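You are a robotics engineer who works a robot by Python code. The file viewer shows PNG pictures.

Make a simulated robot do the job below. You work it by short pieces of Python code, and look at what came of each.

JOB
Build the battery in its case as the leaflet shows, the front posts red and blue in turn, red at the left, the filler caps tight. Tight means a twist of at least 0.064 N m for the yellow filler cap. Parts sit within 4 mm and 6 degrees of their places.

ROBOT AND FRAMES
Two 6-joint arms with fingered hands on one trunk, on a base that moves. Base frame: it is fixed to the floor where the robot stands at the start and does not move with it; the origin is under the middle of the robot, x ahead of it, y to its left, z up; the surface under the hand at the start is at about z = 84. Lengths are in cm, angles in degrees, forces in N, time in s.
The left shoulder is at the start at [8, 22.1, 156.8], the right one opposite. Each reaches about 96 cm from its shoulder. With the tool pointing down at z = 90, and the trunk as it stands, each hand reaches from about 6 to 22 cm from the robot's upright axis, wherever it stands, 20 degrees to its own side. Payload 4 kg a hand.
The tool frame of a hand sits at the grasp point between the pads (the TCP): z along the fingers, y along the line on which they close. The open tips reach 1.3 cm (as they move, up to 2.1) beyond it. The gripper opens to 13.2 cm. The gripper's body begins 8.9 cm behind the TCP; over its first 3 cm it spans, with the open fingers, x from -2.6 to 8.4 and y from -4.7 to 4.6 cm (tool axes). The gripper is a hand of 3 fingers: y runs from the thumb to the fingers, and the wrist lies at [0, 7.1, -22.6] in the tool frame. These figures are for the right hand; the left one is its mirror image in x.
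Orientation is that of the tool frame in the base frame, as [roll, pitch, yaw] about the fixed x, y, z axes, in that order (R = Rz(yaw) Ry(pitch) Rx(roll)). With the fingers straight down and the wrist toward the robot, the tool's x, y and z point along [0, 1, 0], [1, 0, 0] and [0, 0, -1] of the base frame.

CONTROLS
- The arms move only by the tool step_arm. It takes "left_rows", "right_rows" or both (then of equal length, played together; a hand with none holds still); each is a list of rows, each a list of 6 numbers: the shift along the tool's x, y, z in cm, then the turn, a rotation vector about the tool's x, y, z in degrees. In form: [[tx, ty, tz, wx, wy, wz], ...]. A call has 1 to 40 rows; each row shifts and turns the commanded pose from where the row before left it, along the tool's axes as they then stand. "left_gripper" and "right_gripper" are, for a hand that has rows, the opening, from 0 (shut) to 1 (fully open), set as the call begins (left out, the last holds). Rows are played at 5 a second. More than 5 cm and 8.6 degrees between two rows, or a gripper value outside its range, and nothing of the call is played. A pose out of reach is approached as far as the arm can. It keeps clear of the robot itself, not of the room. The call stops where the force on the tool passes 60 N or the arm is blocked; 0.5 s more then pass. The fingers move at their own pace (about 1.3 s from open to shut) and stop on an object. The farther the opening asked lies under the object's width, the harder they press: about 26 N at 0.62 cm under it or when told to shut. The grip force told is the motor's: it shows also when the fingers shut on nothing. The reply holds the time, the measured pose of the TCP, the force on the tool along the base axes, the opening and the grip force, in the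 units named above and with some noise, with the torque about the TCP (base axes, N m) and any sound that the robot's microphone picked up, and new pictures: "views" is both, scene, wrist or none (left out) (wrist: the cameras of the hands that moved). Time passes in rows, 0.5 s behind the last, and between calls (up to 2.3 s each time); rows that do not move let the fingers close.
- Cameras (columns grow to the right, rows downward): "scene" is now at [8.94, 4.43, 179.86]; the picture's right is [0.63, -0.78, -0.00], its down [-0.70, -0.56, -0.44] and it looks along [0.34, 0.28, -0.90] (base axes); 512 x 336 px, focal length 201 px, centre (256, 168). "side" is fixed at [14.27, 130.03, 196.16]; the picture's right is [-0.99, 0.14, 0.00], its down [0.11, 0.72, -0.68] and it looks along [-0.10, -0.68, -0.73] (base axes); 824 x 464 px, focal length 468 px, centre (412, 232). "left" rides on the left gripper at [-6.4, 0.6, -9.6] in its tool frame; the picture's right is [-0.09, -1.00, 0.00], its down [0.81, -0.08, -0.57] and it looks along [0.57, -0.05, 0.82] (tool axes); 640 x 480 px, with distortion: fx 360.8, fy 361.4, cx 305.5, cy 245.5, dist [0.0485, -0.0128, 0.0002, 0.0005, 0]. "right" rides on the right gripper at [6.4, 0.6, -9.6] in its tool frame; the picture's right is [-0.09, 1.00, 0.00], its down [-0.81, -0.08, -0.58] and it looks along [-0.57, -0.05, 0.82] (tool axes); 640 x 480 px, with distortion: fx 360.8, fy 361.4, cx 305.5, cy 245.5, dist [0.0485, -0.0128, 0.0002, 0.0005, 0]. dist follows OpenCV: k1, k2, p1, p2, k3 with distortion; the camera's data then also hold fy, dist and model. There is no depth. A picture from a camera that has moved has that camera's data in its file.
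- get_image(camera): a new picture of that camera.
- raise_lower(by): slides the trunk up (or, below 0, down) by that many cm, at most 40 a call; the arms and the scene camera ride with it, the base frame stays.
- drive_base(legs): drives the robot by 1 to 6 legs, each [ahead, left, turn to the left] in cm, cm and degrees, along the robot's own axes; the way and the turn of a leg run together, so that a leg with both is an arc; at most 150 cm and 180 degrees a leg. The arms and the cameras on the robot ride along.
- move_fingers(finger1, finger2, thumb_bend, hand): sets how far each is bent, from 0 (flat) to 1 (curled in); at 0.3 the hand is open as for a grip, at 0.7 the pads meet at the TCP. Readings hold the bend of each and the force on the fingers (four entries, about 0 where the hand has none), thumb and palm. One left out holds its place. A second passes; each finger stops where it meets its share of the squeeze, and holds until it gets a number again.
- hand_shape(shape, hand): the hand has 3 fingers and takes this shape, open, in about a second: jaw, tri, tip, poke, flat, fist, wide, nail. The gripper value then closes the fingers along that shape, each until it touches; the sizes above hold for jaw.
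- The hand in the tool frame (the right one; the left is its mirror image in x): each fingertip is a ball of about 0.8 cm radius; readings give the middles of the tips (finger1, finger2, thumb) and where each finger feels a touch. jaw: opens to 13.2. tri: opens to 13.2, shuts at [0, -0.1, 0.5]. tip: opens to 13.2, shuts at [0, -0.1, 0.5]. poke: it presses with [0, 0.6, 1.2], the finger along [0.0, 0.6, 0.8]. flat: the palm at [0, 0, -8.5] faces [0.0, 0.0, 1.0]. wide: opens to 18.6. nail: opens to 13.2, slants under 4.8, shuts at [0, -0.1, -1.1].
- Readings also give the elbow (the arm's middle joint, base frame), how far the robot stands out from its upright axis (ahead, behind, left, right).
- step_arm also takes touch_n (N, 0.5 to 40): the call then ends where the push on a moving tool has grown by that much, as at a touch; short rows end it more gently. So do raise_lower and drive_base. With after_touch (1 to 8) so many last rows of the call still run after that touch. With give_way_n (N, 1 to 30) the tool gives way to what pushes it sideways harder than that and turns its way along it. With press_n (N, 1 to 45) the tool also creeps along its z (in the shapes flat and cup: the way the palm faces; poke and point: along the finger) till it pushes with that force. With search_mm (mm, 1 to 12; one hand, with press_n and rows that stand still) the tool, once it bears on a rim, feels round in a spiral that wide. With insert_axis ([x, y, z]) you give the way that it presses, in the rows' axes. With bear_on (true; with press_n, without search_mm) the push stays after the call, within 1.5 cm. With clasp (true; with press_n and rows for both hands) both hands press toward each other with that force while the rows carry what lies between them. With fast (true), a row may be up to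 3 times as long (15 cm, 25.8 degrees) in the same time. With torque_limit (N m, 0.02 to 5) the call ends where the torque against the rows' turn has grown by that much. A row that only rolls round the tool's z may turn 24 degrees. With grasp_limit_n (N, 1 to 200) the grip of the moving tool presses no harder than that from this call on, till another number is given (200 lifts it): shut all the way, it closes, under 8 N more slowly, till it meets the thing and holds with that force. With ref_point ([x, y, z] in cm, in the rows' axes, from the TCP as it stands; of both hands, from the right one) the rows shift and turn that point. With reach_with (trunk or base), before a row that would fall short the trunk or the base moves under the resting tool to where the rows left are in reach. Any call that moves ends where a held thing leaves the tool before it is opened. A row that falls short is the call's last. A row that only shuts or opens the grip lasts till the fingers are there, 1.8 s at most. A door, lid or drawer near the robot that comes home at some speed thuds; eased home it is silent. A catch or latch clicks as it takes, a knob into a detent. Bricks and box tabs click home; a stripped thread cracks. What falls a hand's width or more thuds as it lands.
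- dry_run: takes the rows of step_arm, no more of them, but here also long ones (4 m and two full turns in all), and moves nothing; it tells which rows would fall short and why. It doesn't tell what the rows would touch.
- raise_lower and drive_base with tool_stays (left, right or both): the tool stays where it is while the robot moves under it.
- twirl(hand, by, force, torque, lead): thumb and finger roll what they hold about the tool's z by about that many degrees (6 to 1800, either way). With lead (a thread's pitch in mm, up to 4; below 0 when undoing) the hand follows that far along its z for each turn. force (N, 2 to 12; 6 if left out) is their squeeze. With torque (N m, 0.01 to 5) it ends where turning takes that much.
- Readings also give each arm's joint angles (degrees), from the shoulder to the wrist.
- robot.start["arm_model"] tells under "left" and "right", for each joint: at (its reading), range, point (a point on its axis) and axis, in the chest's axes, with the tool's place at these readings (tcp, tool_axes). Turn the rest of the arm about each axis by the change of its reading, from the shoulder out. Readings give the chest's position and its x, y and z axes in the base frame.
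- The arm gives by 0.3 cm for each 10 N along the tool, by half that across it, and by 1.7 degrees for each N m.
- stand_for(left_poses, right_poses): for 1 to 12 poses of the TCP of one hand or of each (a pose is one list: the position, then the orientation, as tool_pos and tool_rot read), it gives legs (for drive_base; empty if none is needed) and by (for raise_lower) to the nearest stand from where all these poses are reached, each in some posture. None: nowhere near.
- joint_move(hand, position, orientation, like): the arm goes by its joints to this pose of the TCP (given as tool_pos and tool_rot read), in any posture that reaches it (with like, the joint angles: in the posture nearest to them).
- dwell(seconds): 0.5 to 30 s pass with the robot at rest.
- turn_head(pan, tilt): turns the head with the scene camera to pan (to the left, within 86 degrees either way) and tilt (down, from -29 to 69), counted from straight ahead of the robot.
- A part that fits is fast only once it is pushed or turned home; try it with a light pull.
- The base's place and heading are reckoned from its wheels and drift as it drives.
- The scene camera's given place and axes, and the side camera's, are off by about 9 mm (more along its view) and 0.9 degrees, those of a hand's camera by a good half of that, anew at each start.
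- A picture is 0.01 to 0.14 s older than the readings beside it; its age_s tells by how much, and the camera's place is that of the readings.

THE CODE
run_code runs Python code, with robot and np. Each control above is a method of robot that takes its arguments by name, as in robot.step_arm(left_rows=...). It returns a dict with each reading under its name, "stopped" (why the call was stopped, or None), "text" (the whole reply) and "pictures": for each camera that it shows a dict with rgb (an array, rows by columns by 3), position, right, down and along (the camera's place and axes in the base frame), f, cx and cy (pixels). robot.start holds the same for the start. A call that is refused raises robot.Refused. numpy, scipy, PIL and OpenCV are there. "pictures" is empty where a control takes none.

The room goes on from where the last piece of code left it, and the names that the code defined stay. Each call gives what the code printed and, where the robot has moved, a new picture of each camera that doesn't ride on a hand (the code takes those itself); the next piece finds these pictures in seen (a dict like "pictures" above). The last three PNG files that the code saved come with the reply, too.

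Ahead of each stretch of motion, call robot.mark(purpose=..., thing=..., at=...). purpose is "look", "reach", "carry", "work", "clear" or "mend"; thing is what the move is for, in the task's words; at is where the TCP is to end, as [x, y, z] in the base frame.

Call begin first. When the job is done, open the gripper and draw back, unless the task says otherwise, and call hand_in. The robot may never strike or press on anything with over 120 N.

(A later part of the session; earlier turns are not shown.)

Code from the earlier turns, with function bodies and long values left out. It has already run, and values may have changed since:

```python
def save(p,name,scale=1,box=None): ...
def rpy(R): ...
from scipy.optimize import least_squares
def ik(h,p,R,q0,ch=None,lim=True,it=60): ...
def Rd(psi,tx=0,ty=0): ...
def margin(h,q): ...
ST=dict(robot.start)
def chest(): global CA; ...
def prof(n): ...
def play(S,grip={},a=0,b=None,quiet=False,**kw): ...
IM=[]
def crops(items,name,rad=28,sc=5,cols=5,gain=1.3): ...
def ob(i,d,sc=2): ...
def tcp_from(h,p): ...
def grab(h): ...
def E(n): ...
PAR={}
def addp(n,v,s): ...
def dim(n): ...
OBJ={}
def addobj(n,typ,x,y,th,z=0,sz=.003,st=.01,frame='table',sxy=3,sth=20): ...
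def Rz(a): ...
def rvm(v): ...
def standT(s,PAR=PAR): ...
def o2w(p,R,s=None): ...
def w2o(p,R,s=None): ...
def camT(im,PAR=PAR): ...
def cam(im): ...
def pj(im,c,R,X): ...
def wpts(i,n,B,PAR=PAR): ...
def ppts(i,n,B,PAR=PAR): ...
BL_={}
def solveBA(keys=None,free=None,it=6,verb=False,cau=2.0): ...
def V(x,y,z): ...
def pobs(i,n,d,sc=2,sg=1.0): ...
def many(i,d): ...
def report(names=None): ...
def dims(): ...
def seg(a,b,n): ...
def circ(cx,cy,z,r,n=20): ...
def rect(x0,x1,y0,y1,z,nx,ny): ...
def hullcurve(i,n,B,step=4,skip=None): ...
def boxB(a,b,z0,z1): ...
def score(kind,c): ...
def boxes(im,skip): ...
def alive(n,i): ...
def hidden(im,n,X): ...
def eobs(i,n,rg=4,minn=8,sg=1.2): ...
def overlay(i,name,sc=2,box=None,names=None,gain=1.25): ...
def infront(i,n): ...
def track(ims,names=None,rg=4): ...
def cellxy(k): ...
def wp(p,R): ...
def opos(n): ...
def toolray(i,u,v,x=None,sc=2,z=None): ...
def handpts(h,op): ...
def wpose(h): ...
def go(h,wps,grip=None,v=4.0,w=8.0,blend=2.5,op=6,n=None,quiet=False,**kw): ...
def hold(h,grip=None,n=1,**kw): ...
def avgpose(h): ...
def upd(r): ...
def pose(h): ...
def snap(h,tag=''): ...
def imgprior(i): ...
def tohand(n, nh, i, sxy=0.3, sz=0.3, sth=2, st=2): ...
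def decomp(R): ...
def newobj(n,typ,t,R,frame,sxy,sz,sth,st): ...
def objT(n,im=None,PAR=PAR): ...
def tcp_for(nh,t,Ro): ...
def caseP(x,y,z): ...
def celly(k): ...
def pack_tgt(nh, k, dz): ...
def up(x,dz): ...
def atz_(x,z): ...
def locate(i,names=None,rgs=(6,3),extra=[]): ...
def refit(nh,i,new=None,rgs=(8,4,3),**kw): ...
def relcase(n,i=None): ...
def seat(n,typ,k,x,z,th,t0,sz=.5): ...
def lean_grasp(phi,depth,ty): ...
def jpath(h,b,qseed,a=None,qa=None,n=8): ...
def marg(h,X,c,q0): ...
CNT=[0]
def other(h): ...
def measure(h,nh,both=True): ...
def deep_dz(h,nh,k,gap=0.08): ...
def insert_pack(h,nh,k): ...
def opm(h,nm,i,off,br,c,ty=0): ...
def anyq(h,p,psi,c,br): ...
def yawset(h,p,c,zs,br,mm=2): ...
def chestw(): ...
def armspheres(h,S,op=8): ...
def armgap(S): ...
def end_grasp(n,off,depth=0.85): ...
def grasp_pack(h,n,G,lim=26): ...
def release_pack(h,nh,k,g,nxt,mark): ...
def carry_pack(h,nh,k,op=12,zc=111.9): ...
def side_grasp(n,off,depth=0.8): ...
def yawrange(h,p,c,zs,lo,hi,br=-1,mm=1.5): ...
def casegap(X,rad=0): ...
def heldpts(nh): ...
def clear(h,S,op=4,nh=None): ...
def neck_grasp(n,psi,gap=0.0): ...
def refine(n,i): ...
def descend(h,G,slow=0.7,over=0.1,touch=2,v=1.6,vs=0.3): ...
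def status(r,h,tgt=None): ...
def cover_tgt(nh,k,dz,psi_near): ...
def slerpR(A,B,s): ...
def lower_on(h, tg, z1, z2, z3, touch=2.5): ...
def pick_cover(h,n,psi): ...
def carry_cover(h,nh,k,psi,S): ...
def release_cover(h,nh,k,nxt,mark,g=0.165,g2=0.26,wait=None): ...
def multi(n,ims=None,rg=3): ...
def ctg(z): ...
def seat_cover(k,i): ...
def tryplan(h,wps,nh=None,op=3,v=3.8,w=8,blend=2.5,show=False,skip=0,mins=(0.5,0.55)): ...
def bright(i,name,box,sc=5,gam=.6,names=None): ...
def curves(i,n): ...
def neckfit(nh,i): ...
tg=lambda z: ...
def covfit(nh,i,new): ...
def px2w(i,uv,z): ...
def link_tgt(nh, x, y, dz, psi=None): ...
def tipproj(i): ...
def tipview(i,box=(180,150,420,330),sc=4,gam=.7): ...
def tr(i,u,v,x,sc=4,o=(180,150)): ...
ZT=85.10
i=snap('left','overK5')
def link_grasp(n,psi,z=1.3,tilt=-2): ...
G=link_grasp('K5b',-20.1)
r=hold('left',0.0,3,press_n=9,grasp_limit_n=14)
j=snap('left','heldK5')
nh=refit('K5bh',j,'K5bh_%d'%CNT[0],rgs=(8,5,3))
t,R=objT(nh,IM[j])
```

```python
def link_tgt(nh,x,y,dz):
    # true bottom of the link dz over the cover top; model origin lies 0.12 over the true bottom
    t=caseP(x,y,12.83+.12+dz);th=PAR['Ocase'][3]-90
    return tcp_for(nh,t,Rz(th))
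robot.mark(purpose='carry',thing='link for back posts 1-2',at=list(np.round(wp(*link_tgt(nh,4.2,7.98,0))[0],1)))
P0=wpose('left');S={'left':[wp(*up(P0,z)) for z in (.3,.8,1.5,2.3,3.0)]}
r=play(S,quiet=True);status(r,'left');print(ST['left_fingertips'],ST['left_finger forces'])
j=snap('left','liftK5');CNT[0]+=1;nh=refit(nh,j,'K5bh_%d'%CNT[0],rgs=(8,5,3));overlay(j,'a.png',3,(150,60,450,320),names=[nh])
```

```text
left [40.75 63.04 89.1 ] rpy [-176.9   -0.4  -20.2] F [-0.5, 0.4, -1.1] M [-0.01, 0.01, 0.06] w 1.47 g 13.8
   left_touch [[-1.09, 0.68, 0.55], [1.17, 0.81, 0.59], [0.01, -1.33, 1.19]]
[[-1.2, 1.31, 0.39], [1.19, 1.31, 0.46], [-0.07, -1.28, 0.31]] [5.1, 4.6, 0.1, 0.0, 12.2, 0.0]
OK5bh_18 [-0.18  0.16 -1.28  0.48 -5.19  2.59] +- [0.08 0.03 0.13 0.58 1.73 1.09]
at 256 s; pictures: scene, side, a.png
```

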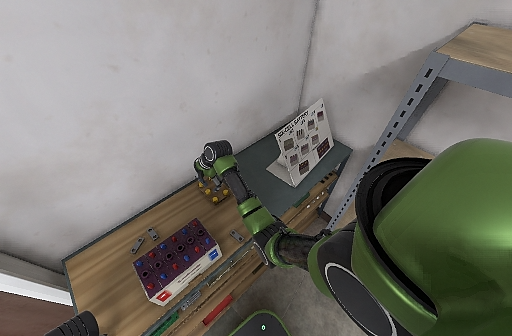

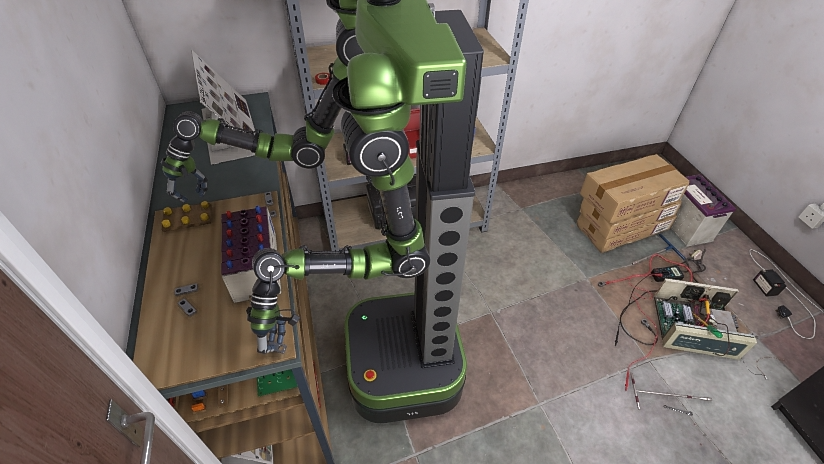

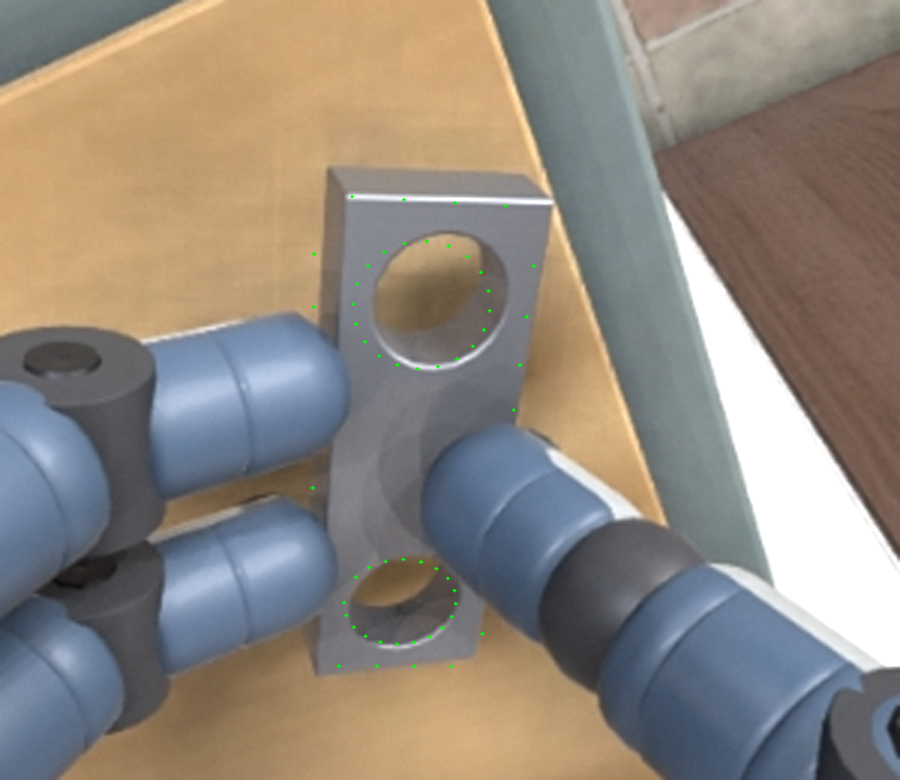

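```python
def linkfit(nh,i,init=None,sig=(.2,.2,.2,3,6,3),rgs=(10,6,4,3)):
    CNT[0]+=1;new=nh.split('h')[0]+'h_%d'%CNT[0];o=OBJ[nh];OBJ[new]=dict(o,t0=i,ref=i);OBJ[new].pop('t1',None);o['t1']=i
    addp('O'+new,np.array(PAR['O'+nh] if init is None else init,float),list(sig))
    for rg in rgs:
        if eobs(i,new,rg)>=8: st=solveBA([('e',i,new)],['O'+new],it=4,cau=6 if rg>5 else 2)
    report(['O'+new]);print('res',np.round(np.median(np.abs(st[('e',i,new)])),2),len(st[('e',i,new)]));return new
nh=linkfit(nh,j,[-.18,.2,-1.35,0,-22,0],sig=(.3,.3,.3,3,10,4));overlay(j,'a.png',3,(150,60,450,320),names=[nh]);save(tipview(j),'b.png')
```

```text
OK5bh_19 [ -0.18   0.13  -1.33  -1.49 -17.39   0.99] +- [0.07 0.02 0.11 0.37 1.83 1.01]
res 0.31 58
at 256 s; pictures: a.png, b.png
```

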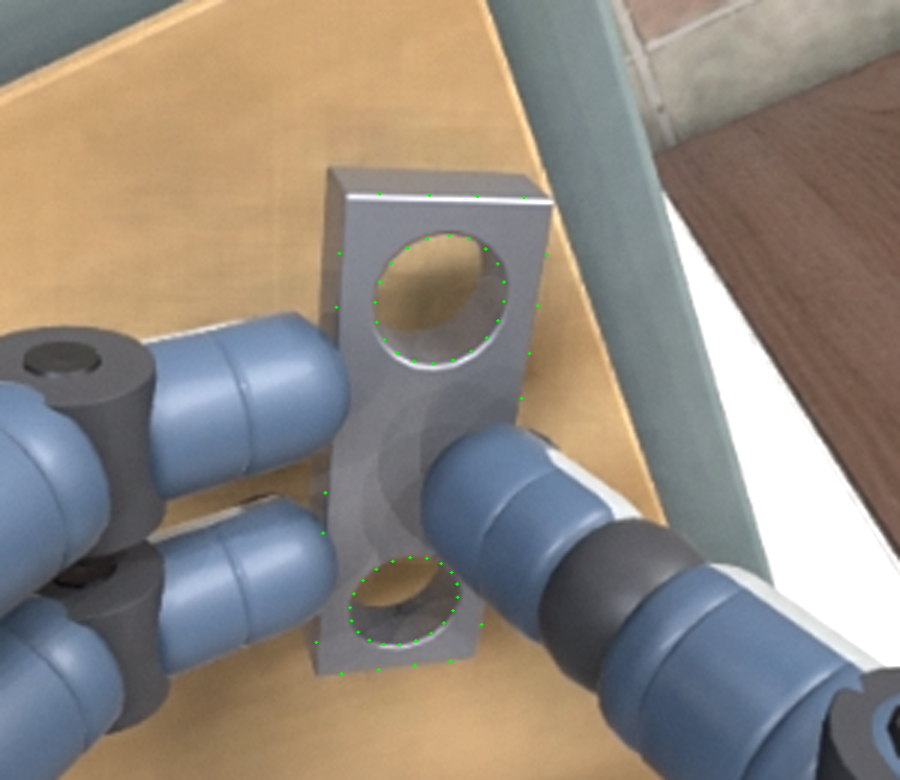

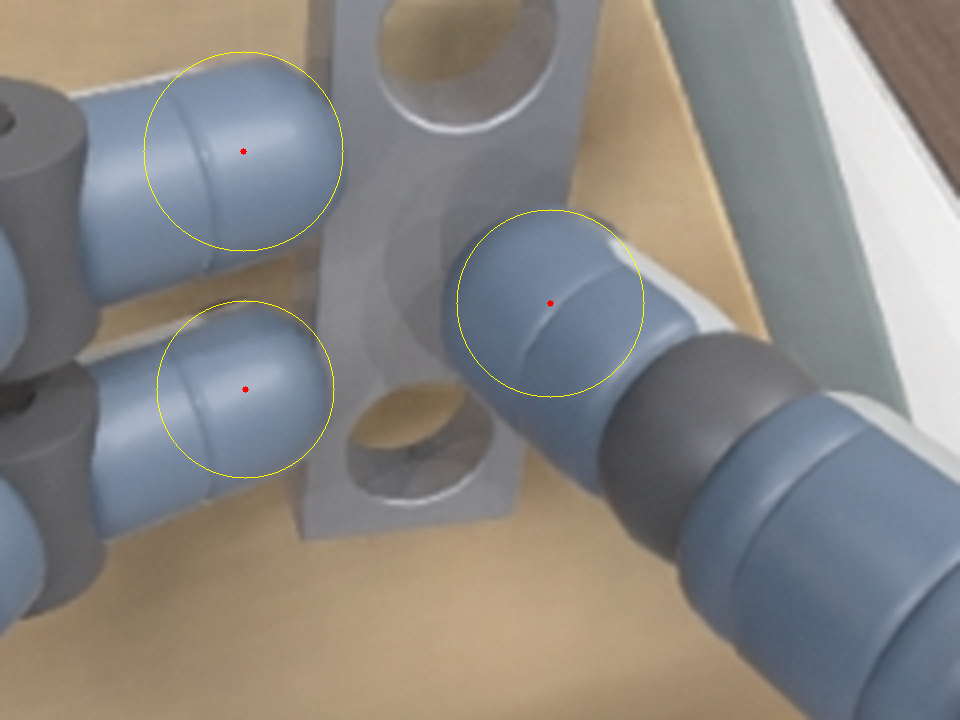

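```python
t,R=objT(nh,IM[j]);print(t,np.round(decomp(R),1))
T=tcp_for(nh,t+[0,0,.5],Rz(decomp(R)[0]));print(T[0],rpy(T[1]))
r=go('left',[T],w=6)
print(ST['left_fingertips'],ST['left_finger forces'])
j=snap('left','levelK5');nh=linkfit(nh,j);overlay(j,'a.png',3,(150,60,450,320),names=[nh])
for (x,y) in [(4.2,7.98),(4.2,0),(4.2,-7.98),(-4.2,3.99),(-4.2,-3.99)]:
    o=[]
    for dz in (0,3.5):
        T=link_tgt(nh,x,y,dz);p,R=wp(*T);q,e=ik('left',p+[-.3,-.1,.25],R,np.array([-30,10,110,0,-90,-60.]),chest(),lim=False,it=60);o.append((round(margin('left',q),1),round(e,2),np.round(q)))
    print(x,y,np.round(T[0],1),np.round(rpy(T[1])),o)
```

```text
[40.66 63.29 87.78] [-21.7 -13.2   5.5]
[40.63 62.75 89.51] [-162.61   -0.98  -20.35]
left [40.84 62.8  89.47] rpy [-162.6   -1.1  -20.4] F [-0.3, 0.7, -1.3] M [-0.02, -0.02, -0.01] w 1.47 g 14.2 err [ 0.21  0.06 -0.04] [-0.  -0.1 -0. ]
   left_touch [[-1.09, 0.63, 0.56], [1.23, 0.74, 0.6], [0.01, -1.28, 1.33]]
[[-1.2, 1.31, 0.39], [1.19, 1.31, 0.46], [0.01, -1.21, 0.27]] [5.6, 4.6, 0.0, 0.0, 12.0, 0.0]
OK5bh_20 [ -0.2    0.14  -1.31  -1.62 -16.87   1.23] +- [0.06 0.02 0.1  0.39 1.8  0.89]
res 0.38 53
4.2 7.98 [ 51.2  40.9 102.9] [-163.   -1.  -81.] [(np.float64(19.0), np.float64(0.0), array([ -26.,   -7.,  128.,  -29.,  -71., -149.])), (np.float64(15.2), np.float64(0.01), array([ -26.,   -5.,  132.,  -28.,  -77., -152.]))]
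4.2 0 [ 52.2  32.9 102.9] [-163.   -1.  -81.] [(np.float64(26.7), np.float64(0.0), array([ -37.,    0.,  120.,  -37.,  -76., -140.])), (np.float64(23.1), np.float64(0.0), array([ -37.,    3.,  124.,  -36.,  -81., -144.]))]
4.2 -7.98 [ 53.2  25.  102.9] [-163.   -1.  -81.] [(np.float64(35.9), np.float64(0.01), array([ -45.,    9.,  110.,  -42.,  -79., -134.])), (np.float64(31.6), np.float64(0.0), array([ -45.,   11.,  114.,  -42.,  -83., -138.]))]
-4.2 3.99 [ 43.4  35.8 102.9] [-163.   -1.  -81.] [(np.float64(13.6), np.float64(0.0), array([ -43.,  -13.,  133.,  -41.,  -79., -136.])), (np.float64(9.5), np.float64(0.0), array([ -43.,  -10.,  137.,  -40.,  -84., -141.]))]
-4.2 -3.99 [ 44.4  27.9 102.9] [-163.   -1.  -81.] [(np.float64(23.1), np.float64(0.01), array([ -52.,   -3.,  124.,  -46.,  -85., -131.])), (np.float64(19.4), np.float64(0.0), array([ -52.,   -1.,  128.,  -46.,  -89., -135.]))]
at 257 s; pictures: scene, side, a.png
```

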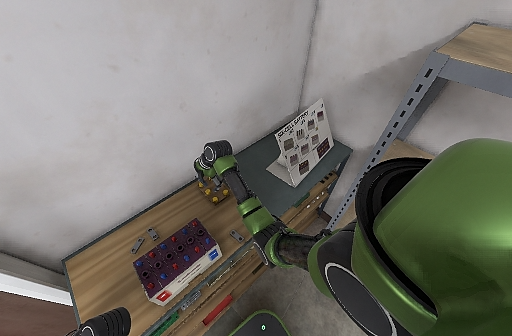

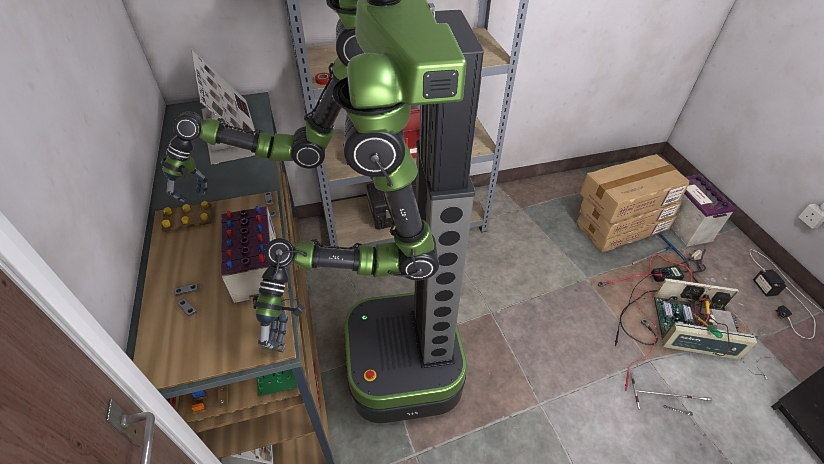

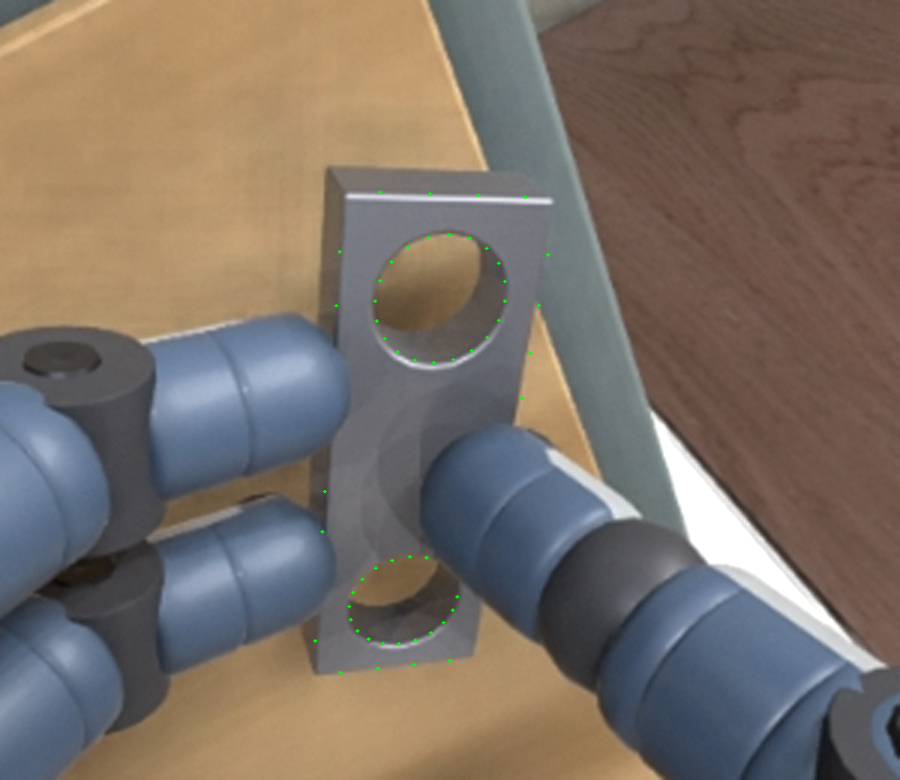

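```python
P0=wpose('left');T=link_tgt(nh,4.2,7.98,3.0)
wps=[(P0[0]+[1.0,-3,6],slerpR(P0[1],T[1],.15)),(np.array([46.,51.5,103.3]),slerpR(P0[1],T[1],.7)),(T[0]+[-.5,1.2,.7],T[1]),T]
S,c=tryplan('left',wps,nh,op=1.6,v=3.4,w=7,blend=3)
r=play(S,quiet=True);status(r,'left',T);print(ST['left_fingertips'],ST['left_finger forces'])
j=snap('left','held');nh=linkfit(nh,j,sig=(.1,.1,.1,2,2,2),rgs=(6,4,3));locate(j);print(relcase(nh,j),wpose('left')[0]);overlay(j,'a.png',2)
```

```text
12 rows margin 6.8 wall 26.5 q [ -26.   -5.  131.  -28.  -76. -152.] case gap (hand, part) 1.1 1.0 arms 21.2 21.9
left [ 51.1   40.96 102.41] rpy [-163.4   -0.7  -81.2] F [0.5, -1.0, 0.0] M [0.01, 0.02, -0.02] w 1.47 g 14.3 err [-0.1   0.11  0.02] [0.5 0.3 0.1]
   left_touch [[-1.1, 0.84, 0.61], [1.23, 0.77, 0.64], [0.02, -1.28, 1.15]]
[[-1.26, 1.33, 0.57], [1.19, 1.39, 0.34], [0.07, -1.18, 0.25]] [5.9, 5.0, 0.0, 0.0, 12.0, 0.0]
OK5bh_21 [ -0.19   0.06  -1.33  -1.53 -16.67   0.8 ] +- [0.04 0.02 0.07 0.35 1.32 0.67]
res 0.33 55
(array([ 3.96,  7.99, 15.9 ]), array([-89.75,   0.07,   0.1 ])) [ 51.04  40.84 102.38]
at 261 s; pictures: scene, side, a.png
```

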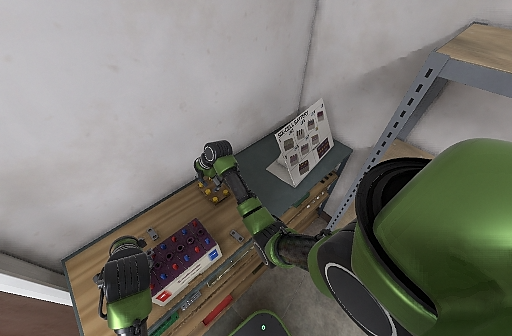

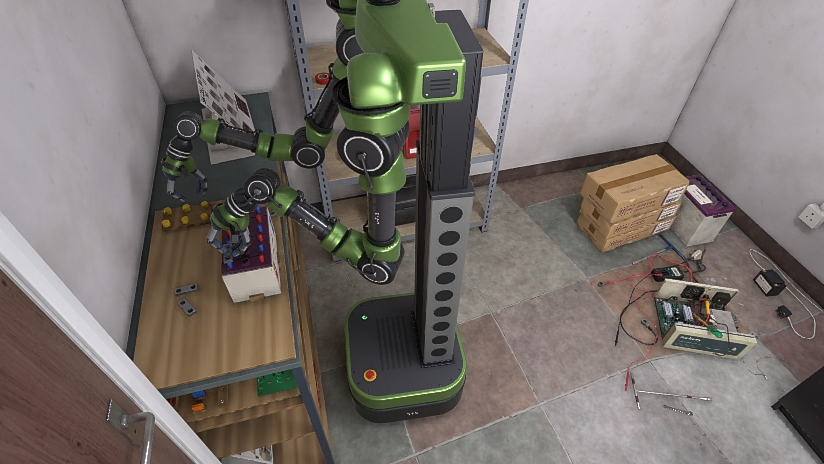

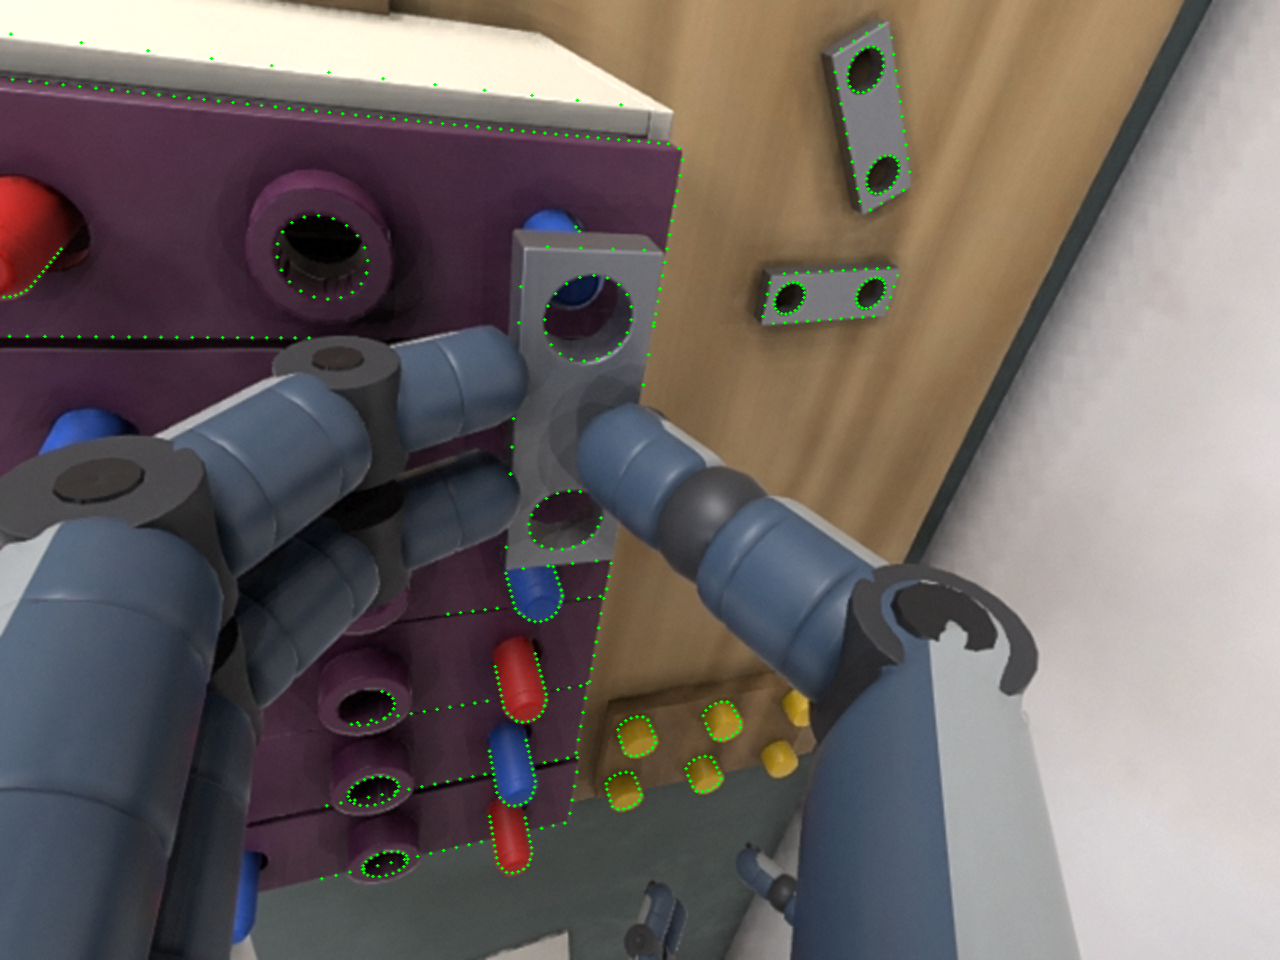

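```python
def post(k,s):
    t,R=objT('Q%d'%k);tc,Rc=objT('case');L=[Rc.T@(t+R@np.array([a*dim('ps'),0,dim('pt')])-tc) for a in(1,-1)];return max(L,key=lambda x:s*x[0])
for k in range(1,7): print(k,np.round(post(k,1),2),np.round(post(k,-1),2),relcase('V%d'%k))
for k in range(1,7): multi('Q%d'%k,ims=range(OBJ['V%d'%k]['t0'],len(IM)))
for k in range(1,7): print(k,np.round(post(k,1),2),np.round(post(k,-1),2))
bright(j,'a.png',(200,70,400,330),sc=4,gam=.7)
```

```text
1 [ 4.19  9.93 14.9 ] [-4.2   9.92 14.9 ] (array([ 0.1 ,  9.84, 12.26]), array([ 0.02, -0.02,  0.05]))
2 [ 4.15  5.93 14.89] [-4.24  5.95 14.89] (array([-0.02,  5.83, 12.25]), array([ 0.08, -0.07, -0.17]))
3 [ 4.19  1.95 14.91] [-4.21  1.96 14.91] (array([ 0.11,  1.92, 12.22]), array([-0.27, -0.16,  0.03]))
4 [ 4.13 -1.94 14.88] [-4.26 -1.92 14.86] (array([ 0.06, -1.99, 12.24]), array([ 0.12, -0.11,  0.06]))
5 [ 4.11 -5.95 14.89] [-4.28 -5.94 14.85] (array([ 0.05, -5.87, 12.18]), array([0.08, 0.04, 0.05]))
6 [  4.31 -10.08  14.84] [ -4.08 -10.09  14.87] (array([  0.2 , -10.01,  12.2 ]), array([ 0.09, -0.52,  0.07]))
Q1 [79, 90] [0.03 9.97 0.58] [179.96   0.11  -0.03] [0.08 0.1  0.05 0.11 0.4  0.32]
Q2 [59, 62, 63, 64, 65, 78, 79] [-0.06  5.96  0.53] [ 0.03  0.06 -0.04] [0.04 0.07 0.01 0.05 0.29 0.16]
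Q3 [65, 70, 71, 72, 75, 76, 77, 78, 79, 90] [0.11 2.04 0.53] [180.     0.15  -0.44] [0.04 0.07 0.01 0.06 0.31 0.16]
Q4 [72, 75, 76, 77, 90] [-0.12 -1.96  0.51] [ 0.16 -0.16  0.16] [0.05 0.09 0.01 0.08 0.37 0.23]
Q5 [76, 77, 90] [-0.04 -5.99  0.52] [-179.46    0.01   -0.02] [0.09 0.1  0.04 0.32 0.42 0.39]
Q6 [52, 57, 58, 59, 62, 63, 64, 65, 69, 70, 71, 72, 75, 76, 77, 90] [  0.   -10.02   0.52] [-0.3   0.2   0.33] [0.03 0.09 0.01 0.16 0.39 0.14]
1 [ 4.22  9.94 14.97] [-4.17  9.95 14.96]
2 [ 4.13  5.95 14.92] [-4.26  5.94 14.91]
3 [ 4.19  2.   14.95] [-4.2   2.01 14.89]
4 [ 4.12 -1.91 14.89] [-4.27 -1.93 14.91]
5 [ 4.15 -5.95 14.91] [-4.24 -6.03 14.91]
6 [  4.28 -10.09  14.88] [ -4.11 -10.05  14.93]
at 261 s; pictures: a.png
```

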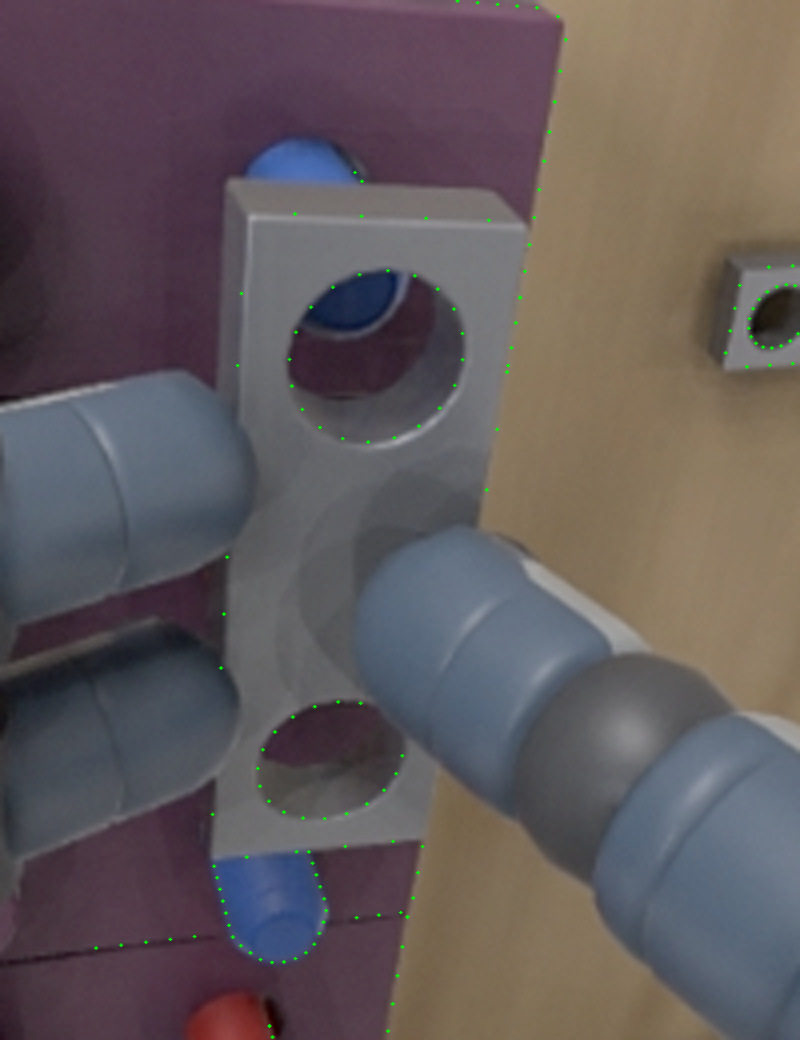

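```python
def link_tgt(nh,k,s,dz):
    a,b=post(k,s),post(k+1,s);m=(a+b)/2;d=b-a;th=PAR['Ocase'][3]+np.degrees(np.arctan2(d[1],d[0]))
    return tcp_for(nh,caseP(m[0],m[1],12.83+.12+dz),Rz(th))
def link_err(nh,j,k,s):
    t,R=objT(nh,IM[j]);tc,Rc=objT('case');H=[Rc.T@(t+R@np.array([x,0,-.12])-tc) for x in(-2,2)]
    e=np.array([H[0]-post(k,s),H[1]-post(k+1,s)]);print('holes - posts',np.round(e,2).tolist(),'tilt',relcase(nh,j)[1]);return e
T=link_tgt(nh,1,1,2.35);r=go('left',[T],v=.6,op=1.6)
j=snap('left','held');nh=linkfit(nh,j,sig=(.1,.1,.1,2,2,2),rgs=(6,4,3));locate(j);e=link_err(nh,j,1,1);bright(j,'a.png',(200,70,400,330),sc=4,gam=.7)
```

```text
left [ 51.27  40.93 101.75] rpy [-163.2   -1.   -82.7] F [0.2, 0.4, -1.6] M [-0.04, 0.01, 0.04] w 1.47 g 13.8 err [ 0.03  0.09 -0.03] [-0.2 -0.1 -0. ]
   left_touch [[-1.01, 0.77, 0.57], [1.23, 0.81, 0.64], [-0.01, -1.28, 1.23]]
OK5bh_22 [ -0.19   0.06  -1.33  -1.59 -16.56   0.73] +- [0.04 0.02 0.07 0.35 1.32 0.67]
res 0.3 55
holes - posts [[-0.01, 0.03, 0.13], [-0.01, 0.03, 0.2]] tilt [-91.27  -0.24  -0.09]
at 262 s; pictures: scene, side, a.png
```

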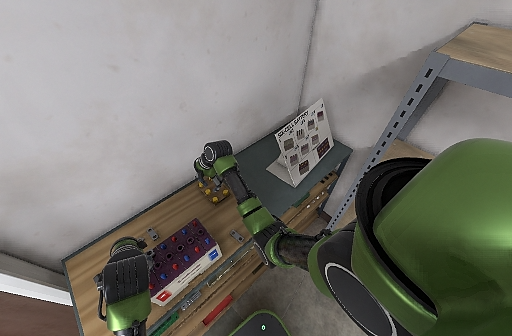

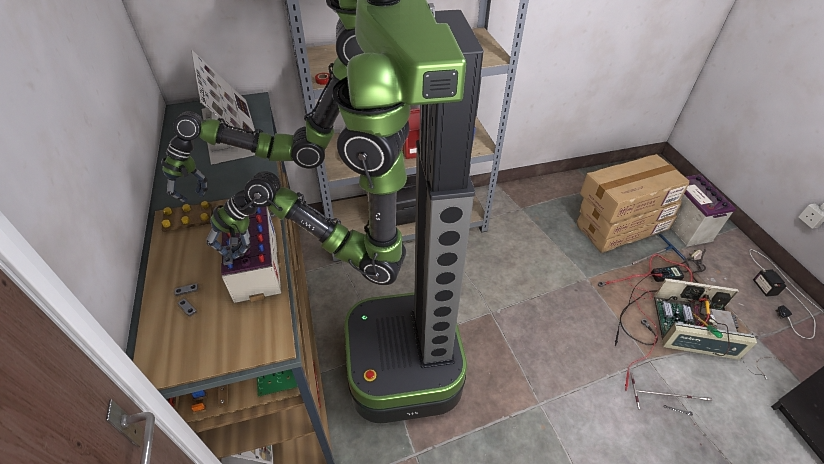

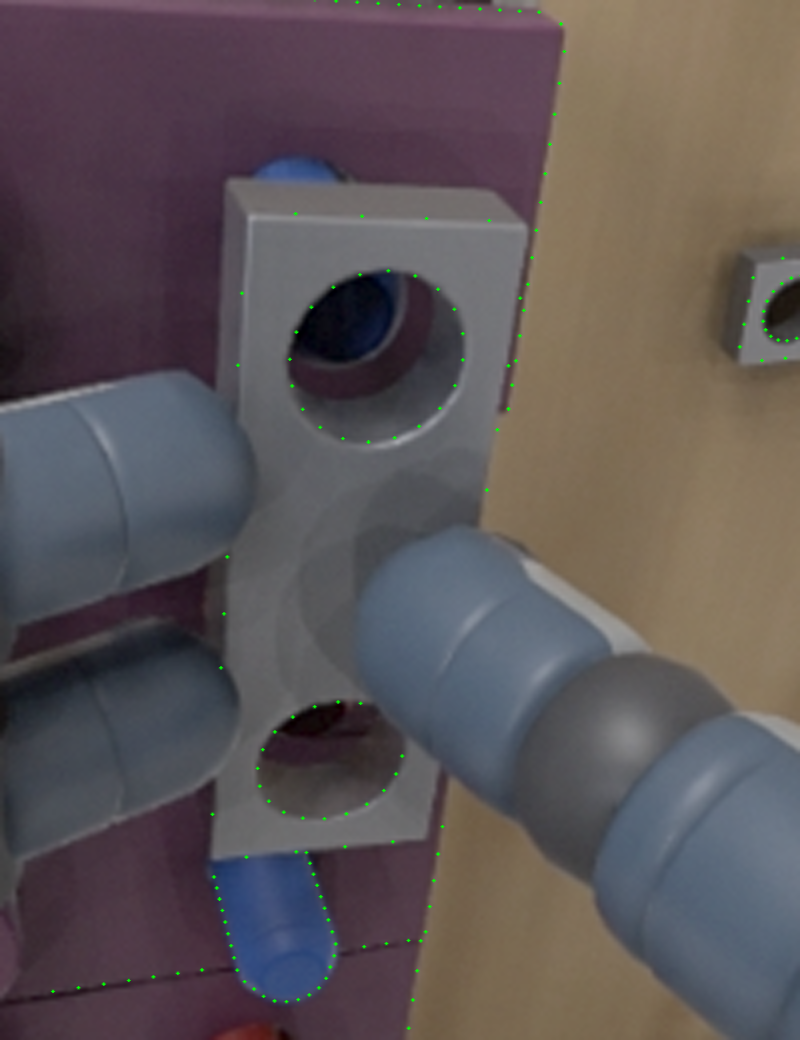

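```python
def slide_down(h,tg,z1,z3,touch=2.5,step=.3):
    zs=np.linspace(z1,z3,int(np.ceil((z1-z3)/step))+1)[1:]
    r=play({h:[wp(*tg(z)) for z in zs]},quiet=True,touch_n=touch);status(r,h,tg(z3));return r,wpose(h)[0][2]-tg(z3)[0][2]
tg=lambda dz:link_tgt(nh,1,1,dz)
r,err=slide_down('left',tg,2.3,0.4);print(err,ST['left_finger forces'])
j=snap('left','held');nh=linkfit(nh,j,sig=(.1,.1,.1,2,2,2),rgs=(6,4,3));locate(j);e=link_err(nh,j,1,1);bright(j,'a.png',(120,70,420,330),sc=3,gam=.7)
```

```text
left [51.44 40.84 99.98] rpy [-163.4   -1.1  -82.7] F [-0.1, -0.6, -0.6] M [-0.03, 0.04, 0.01] w 1.38 g 14.3 err [0.19 0.   0.15] [-0.4 -0.1 -0.1]
   left_touch [[-1.14, 0.91, 0.59], [1.29, 1.08, 0.65], [-0.01, -1.15, 1.16]]
  STOPPED stopped in row 7 (left hand): the force on the tool changed by as much as was asked; the commanded pose now li
0.15070590403115602 [6.5, 5.0, 0.1, 0.1, 11.2, 0.0]
OK5bh_23 [ -0.19   0.03  -1.39  -1.65 -16.69   1.55] +- [0.04 0.02 0.07 0.51 1.52 0.99]
res 0.22 19
holes - posts [[0.1, -0.11, -1.68], [0.1, -0.11, -1.67]] tilt [-91.3    0.55   0.17]
at 264 s; pictures: scene, side, a.png
```

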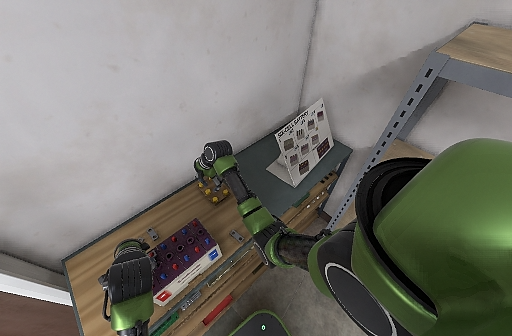

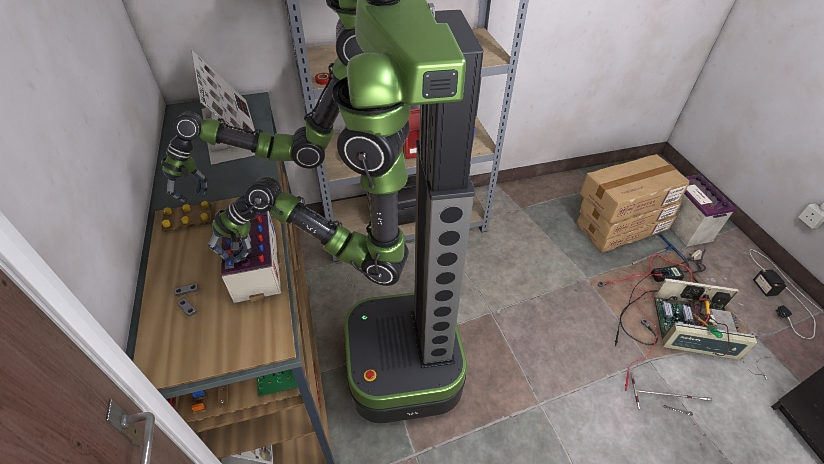

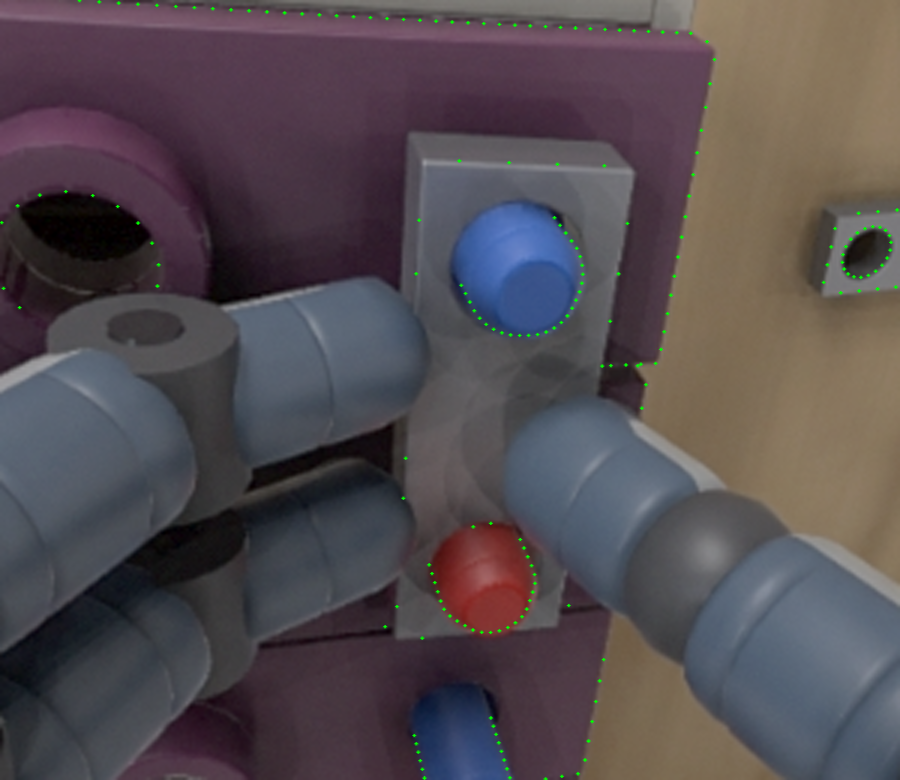

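```python
def link_grasp(n,psi,z=1.33,tilt=4.5):
    t,th=opos(n); R=Rd(psi)@rvm(np.array([tilt,0,0.])); return np.array([t[0],t[1],ZT+z])-Rd(psi)[:,1]*(-.06),R
def seat_link(name,k,s,t0):
    a,b=post(k,s),post(k+1,s);m=(a+b)/2;d=b-a
    newobj(name,'link',caseP(m[0],m[1],12.95),Rz(PAR['Ocase'][3]+np.degrees(np.arctan2(d[1],d[0]))),'world',.1,.4,1.5,2);OBJ[name].update(t0=t0,holes=False)
def release_link(nh,name,k,s,g=0.155):
    robot.mark(purpose='clear',thing='link on %s posts %d-%d'%('back' if s>0 else 'front',k,k+1),at=list(np.round(pose('left')[0]+[0,0,2.8],1)))
    P=wpose('left');S={'left':[wp(*up(P,z)) for z in (.25,.4,.6,1.2,2.0,2.8)]}
    r=play(S,{'left':g},quiet=True);status(r,'left');OBJ[nh]['t1']=len(IM);seat_link(name,k,s,len(IM))
    i=snap('left','seated');locate(i,[n for n in OBJ if n!=name]);refit(name,i,rgs=(6,3));print(name,*relcase(name));return i
OBJ['K5']['t1']=83
i=release_link(nh,'L12',1,1);bright(i,'a.png',(120,40,440,330),sc=3,gam=.7)
```

```text
left [ 51.25  40.73 102.75] rpy [-163.2   -1.1  -82.7] F [-0.8, -0.7, 0.3] M [0.0, 0.01, -0.02] w 2.14 g 0.1
OL12 [ 51.64  41.19  98.57 -83.24  -1.22  -1.37] +- [0.06 0.05 0.18 0.67 1.74 1.8 ]
L12 [ 4.16  8.07 13.35] [-90.46  -1.38  -1.21]
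at 266 s; pictures: scene, side, a.png
```

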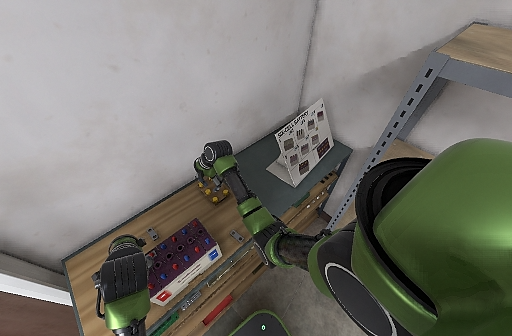

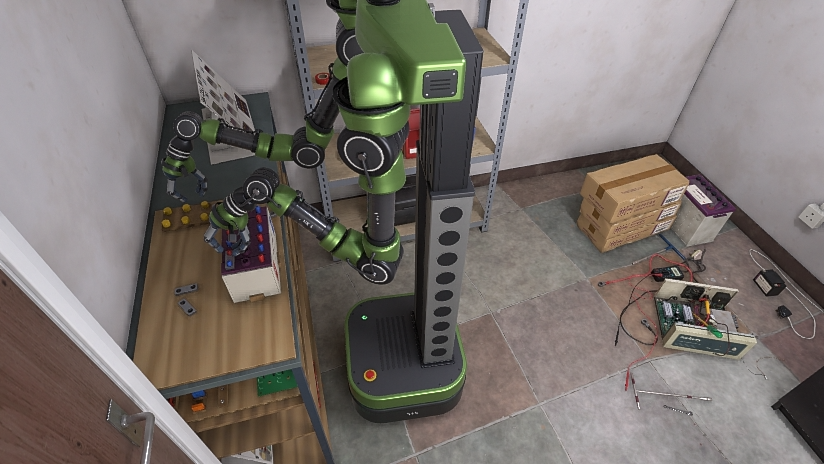

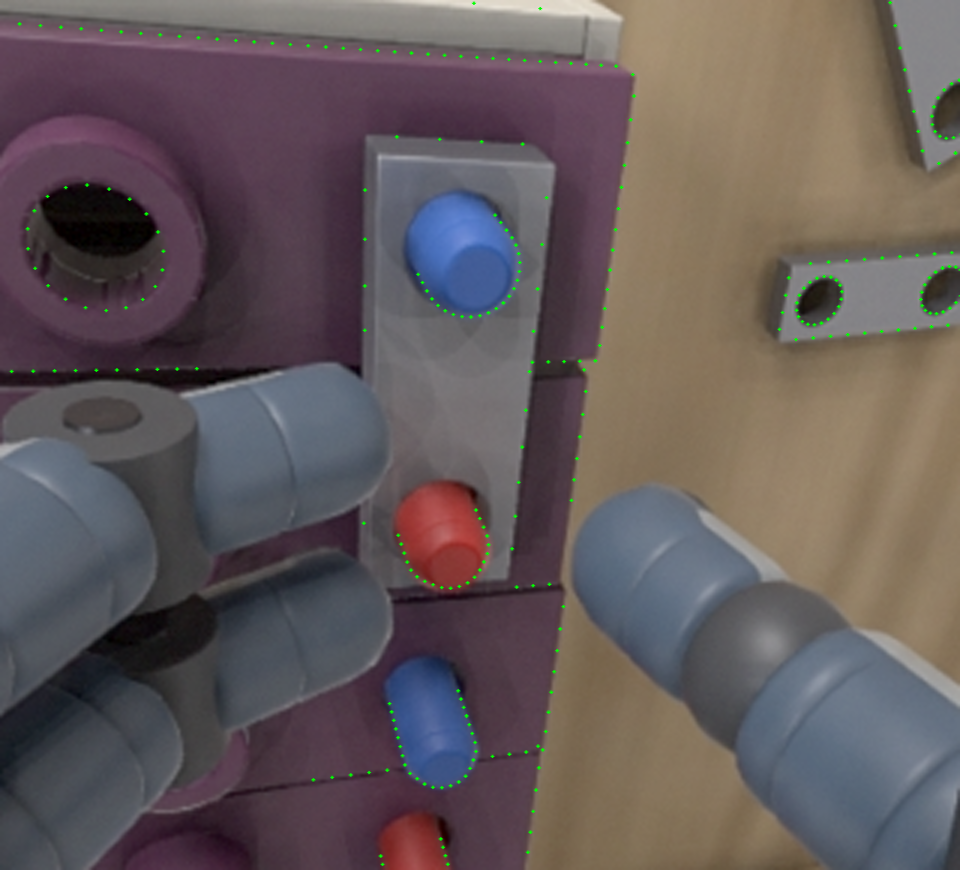

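```python
def cornerfit(i,k,s,pts,sc=3,o=(120,40)):
    im=IM[i];c,Rc,_,_=camT(im);a,b=post(k,s),post(k+1,s);m=(a+b)/2
    B=np.array([p[0] for p in pts],float);U=np.array([[(p[1][0]+.5)/sc-.5+o[0],(p[1][1]+.5)/sc-.5+o[1]] for p in pts])
    def f(v):
        X=np.array([caseP(*(v[:3]+Rz(v[3])@x)) for x in B]);return np.r_[(pj(im,c,Rc,X)-U).ravel(),(v[:2]-m[:2])/.08*.5]
    s_=least_squares(f,[m[0],m[1],13.7,-90]);print(np.round(s_.x,2),np.round(s_.fun,1))
cornerfit(i,1,1,[((-3.1,-1.1,0),(379,152)),((-3.1,1.1,0),(554,165)),((3.1,1.1,0),(509,579)),((-3.1,-1.1,-.81),(367,136)),((-3.1,1.1,-.81),(540,146))])
```

```text
[  4.32   7.8   13.67 -91.01] [-0.4  0.6  1.  -0.4 -0.3  0.1 -0.1 -0.3 -0.4 -0.1  0.9 -0.9]
at 266 s; pictures: none, as the robot has not moved
```

```python
newobj('L12','link',caseP(4.28,7.85,12.97),Rz(PAR['Ocase'][3]-91),'world',.05,.05,1,1);OBJ['L12'].update(t0=i,holes=False);BL_.pop(('e',i,'L12'),None)
print(opos('K4'),opos('K3'))
G=link_grasp('K4',opos('K4')[1]-180);P0=wpose('left')
robot.mark(purpose='reach',thing='link for back posts 3-4',at=list(np.round(wp(*G)[0],1)))
wps=[(np.array([58.5,42.6,103.3]),slerpR(P0[1],G[1],.4)),(G[0]+[-.3,-.1,8],G[1]),up(G,2.0)]
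S,c=tryplan('left',wps,op=3,v=3.8,blend=3.5)
r=play(S,{'left':0.225},quiet=True);status(r,'left',wps[-1])
i=snap('left','overK4');locate(i,rgs=(8,5,3));refine('K4',i);print(wpose('left')[0],opos('K4'));overlay(i,'a.png',2)
```

```text
(array([66.46, 45.81, 85.22]), np.float64(130.18458003250407)) (array([67.81, 39.34, 85.22]), np.float64(11.069451075065615))
9 rows margin 17.5 wall 10.1 q [ -14.   20.   80.  -36.  -73. -124.] case gap (hand, part) 0.9 None arms 20.4 21.9
left [66.53 45.78 88.5 ] rpy [-175.4    0.1  -50.1] F [0.0, 0.5, -0.4] M [0.0, 0.02, 0.02] w 3.03 g 0.1 err [0.11 0.01 0.07] [ 0.2 -0.  -0.3]
OK4 [ 66.48  45.8    0.   130.24  -0.    -0.  ] +- [0.   0.   0.   0.11 0.01 0.01]
I94 [-0.1   0.04 -0.   -0.01  0.    0.01] +- [0.02 0.02 0.03 0.08 0.08 0.07]
[66.43 45.82 88.49] (array([66.48, 45.8 , 85.22]), np.float64(130.23788150284776))
at 268 s; pictures: scene, side, a.png
```

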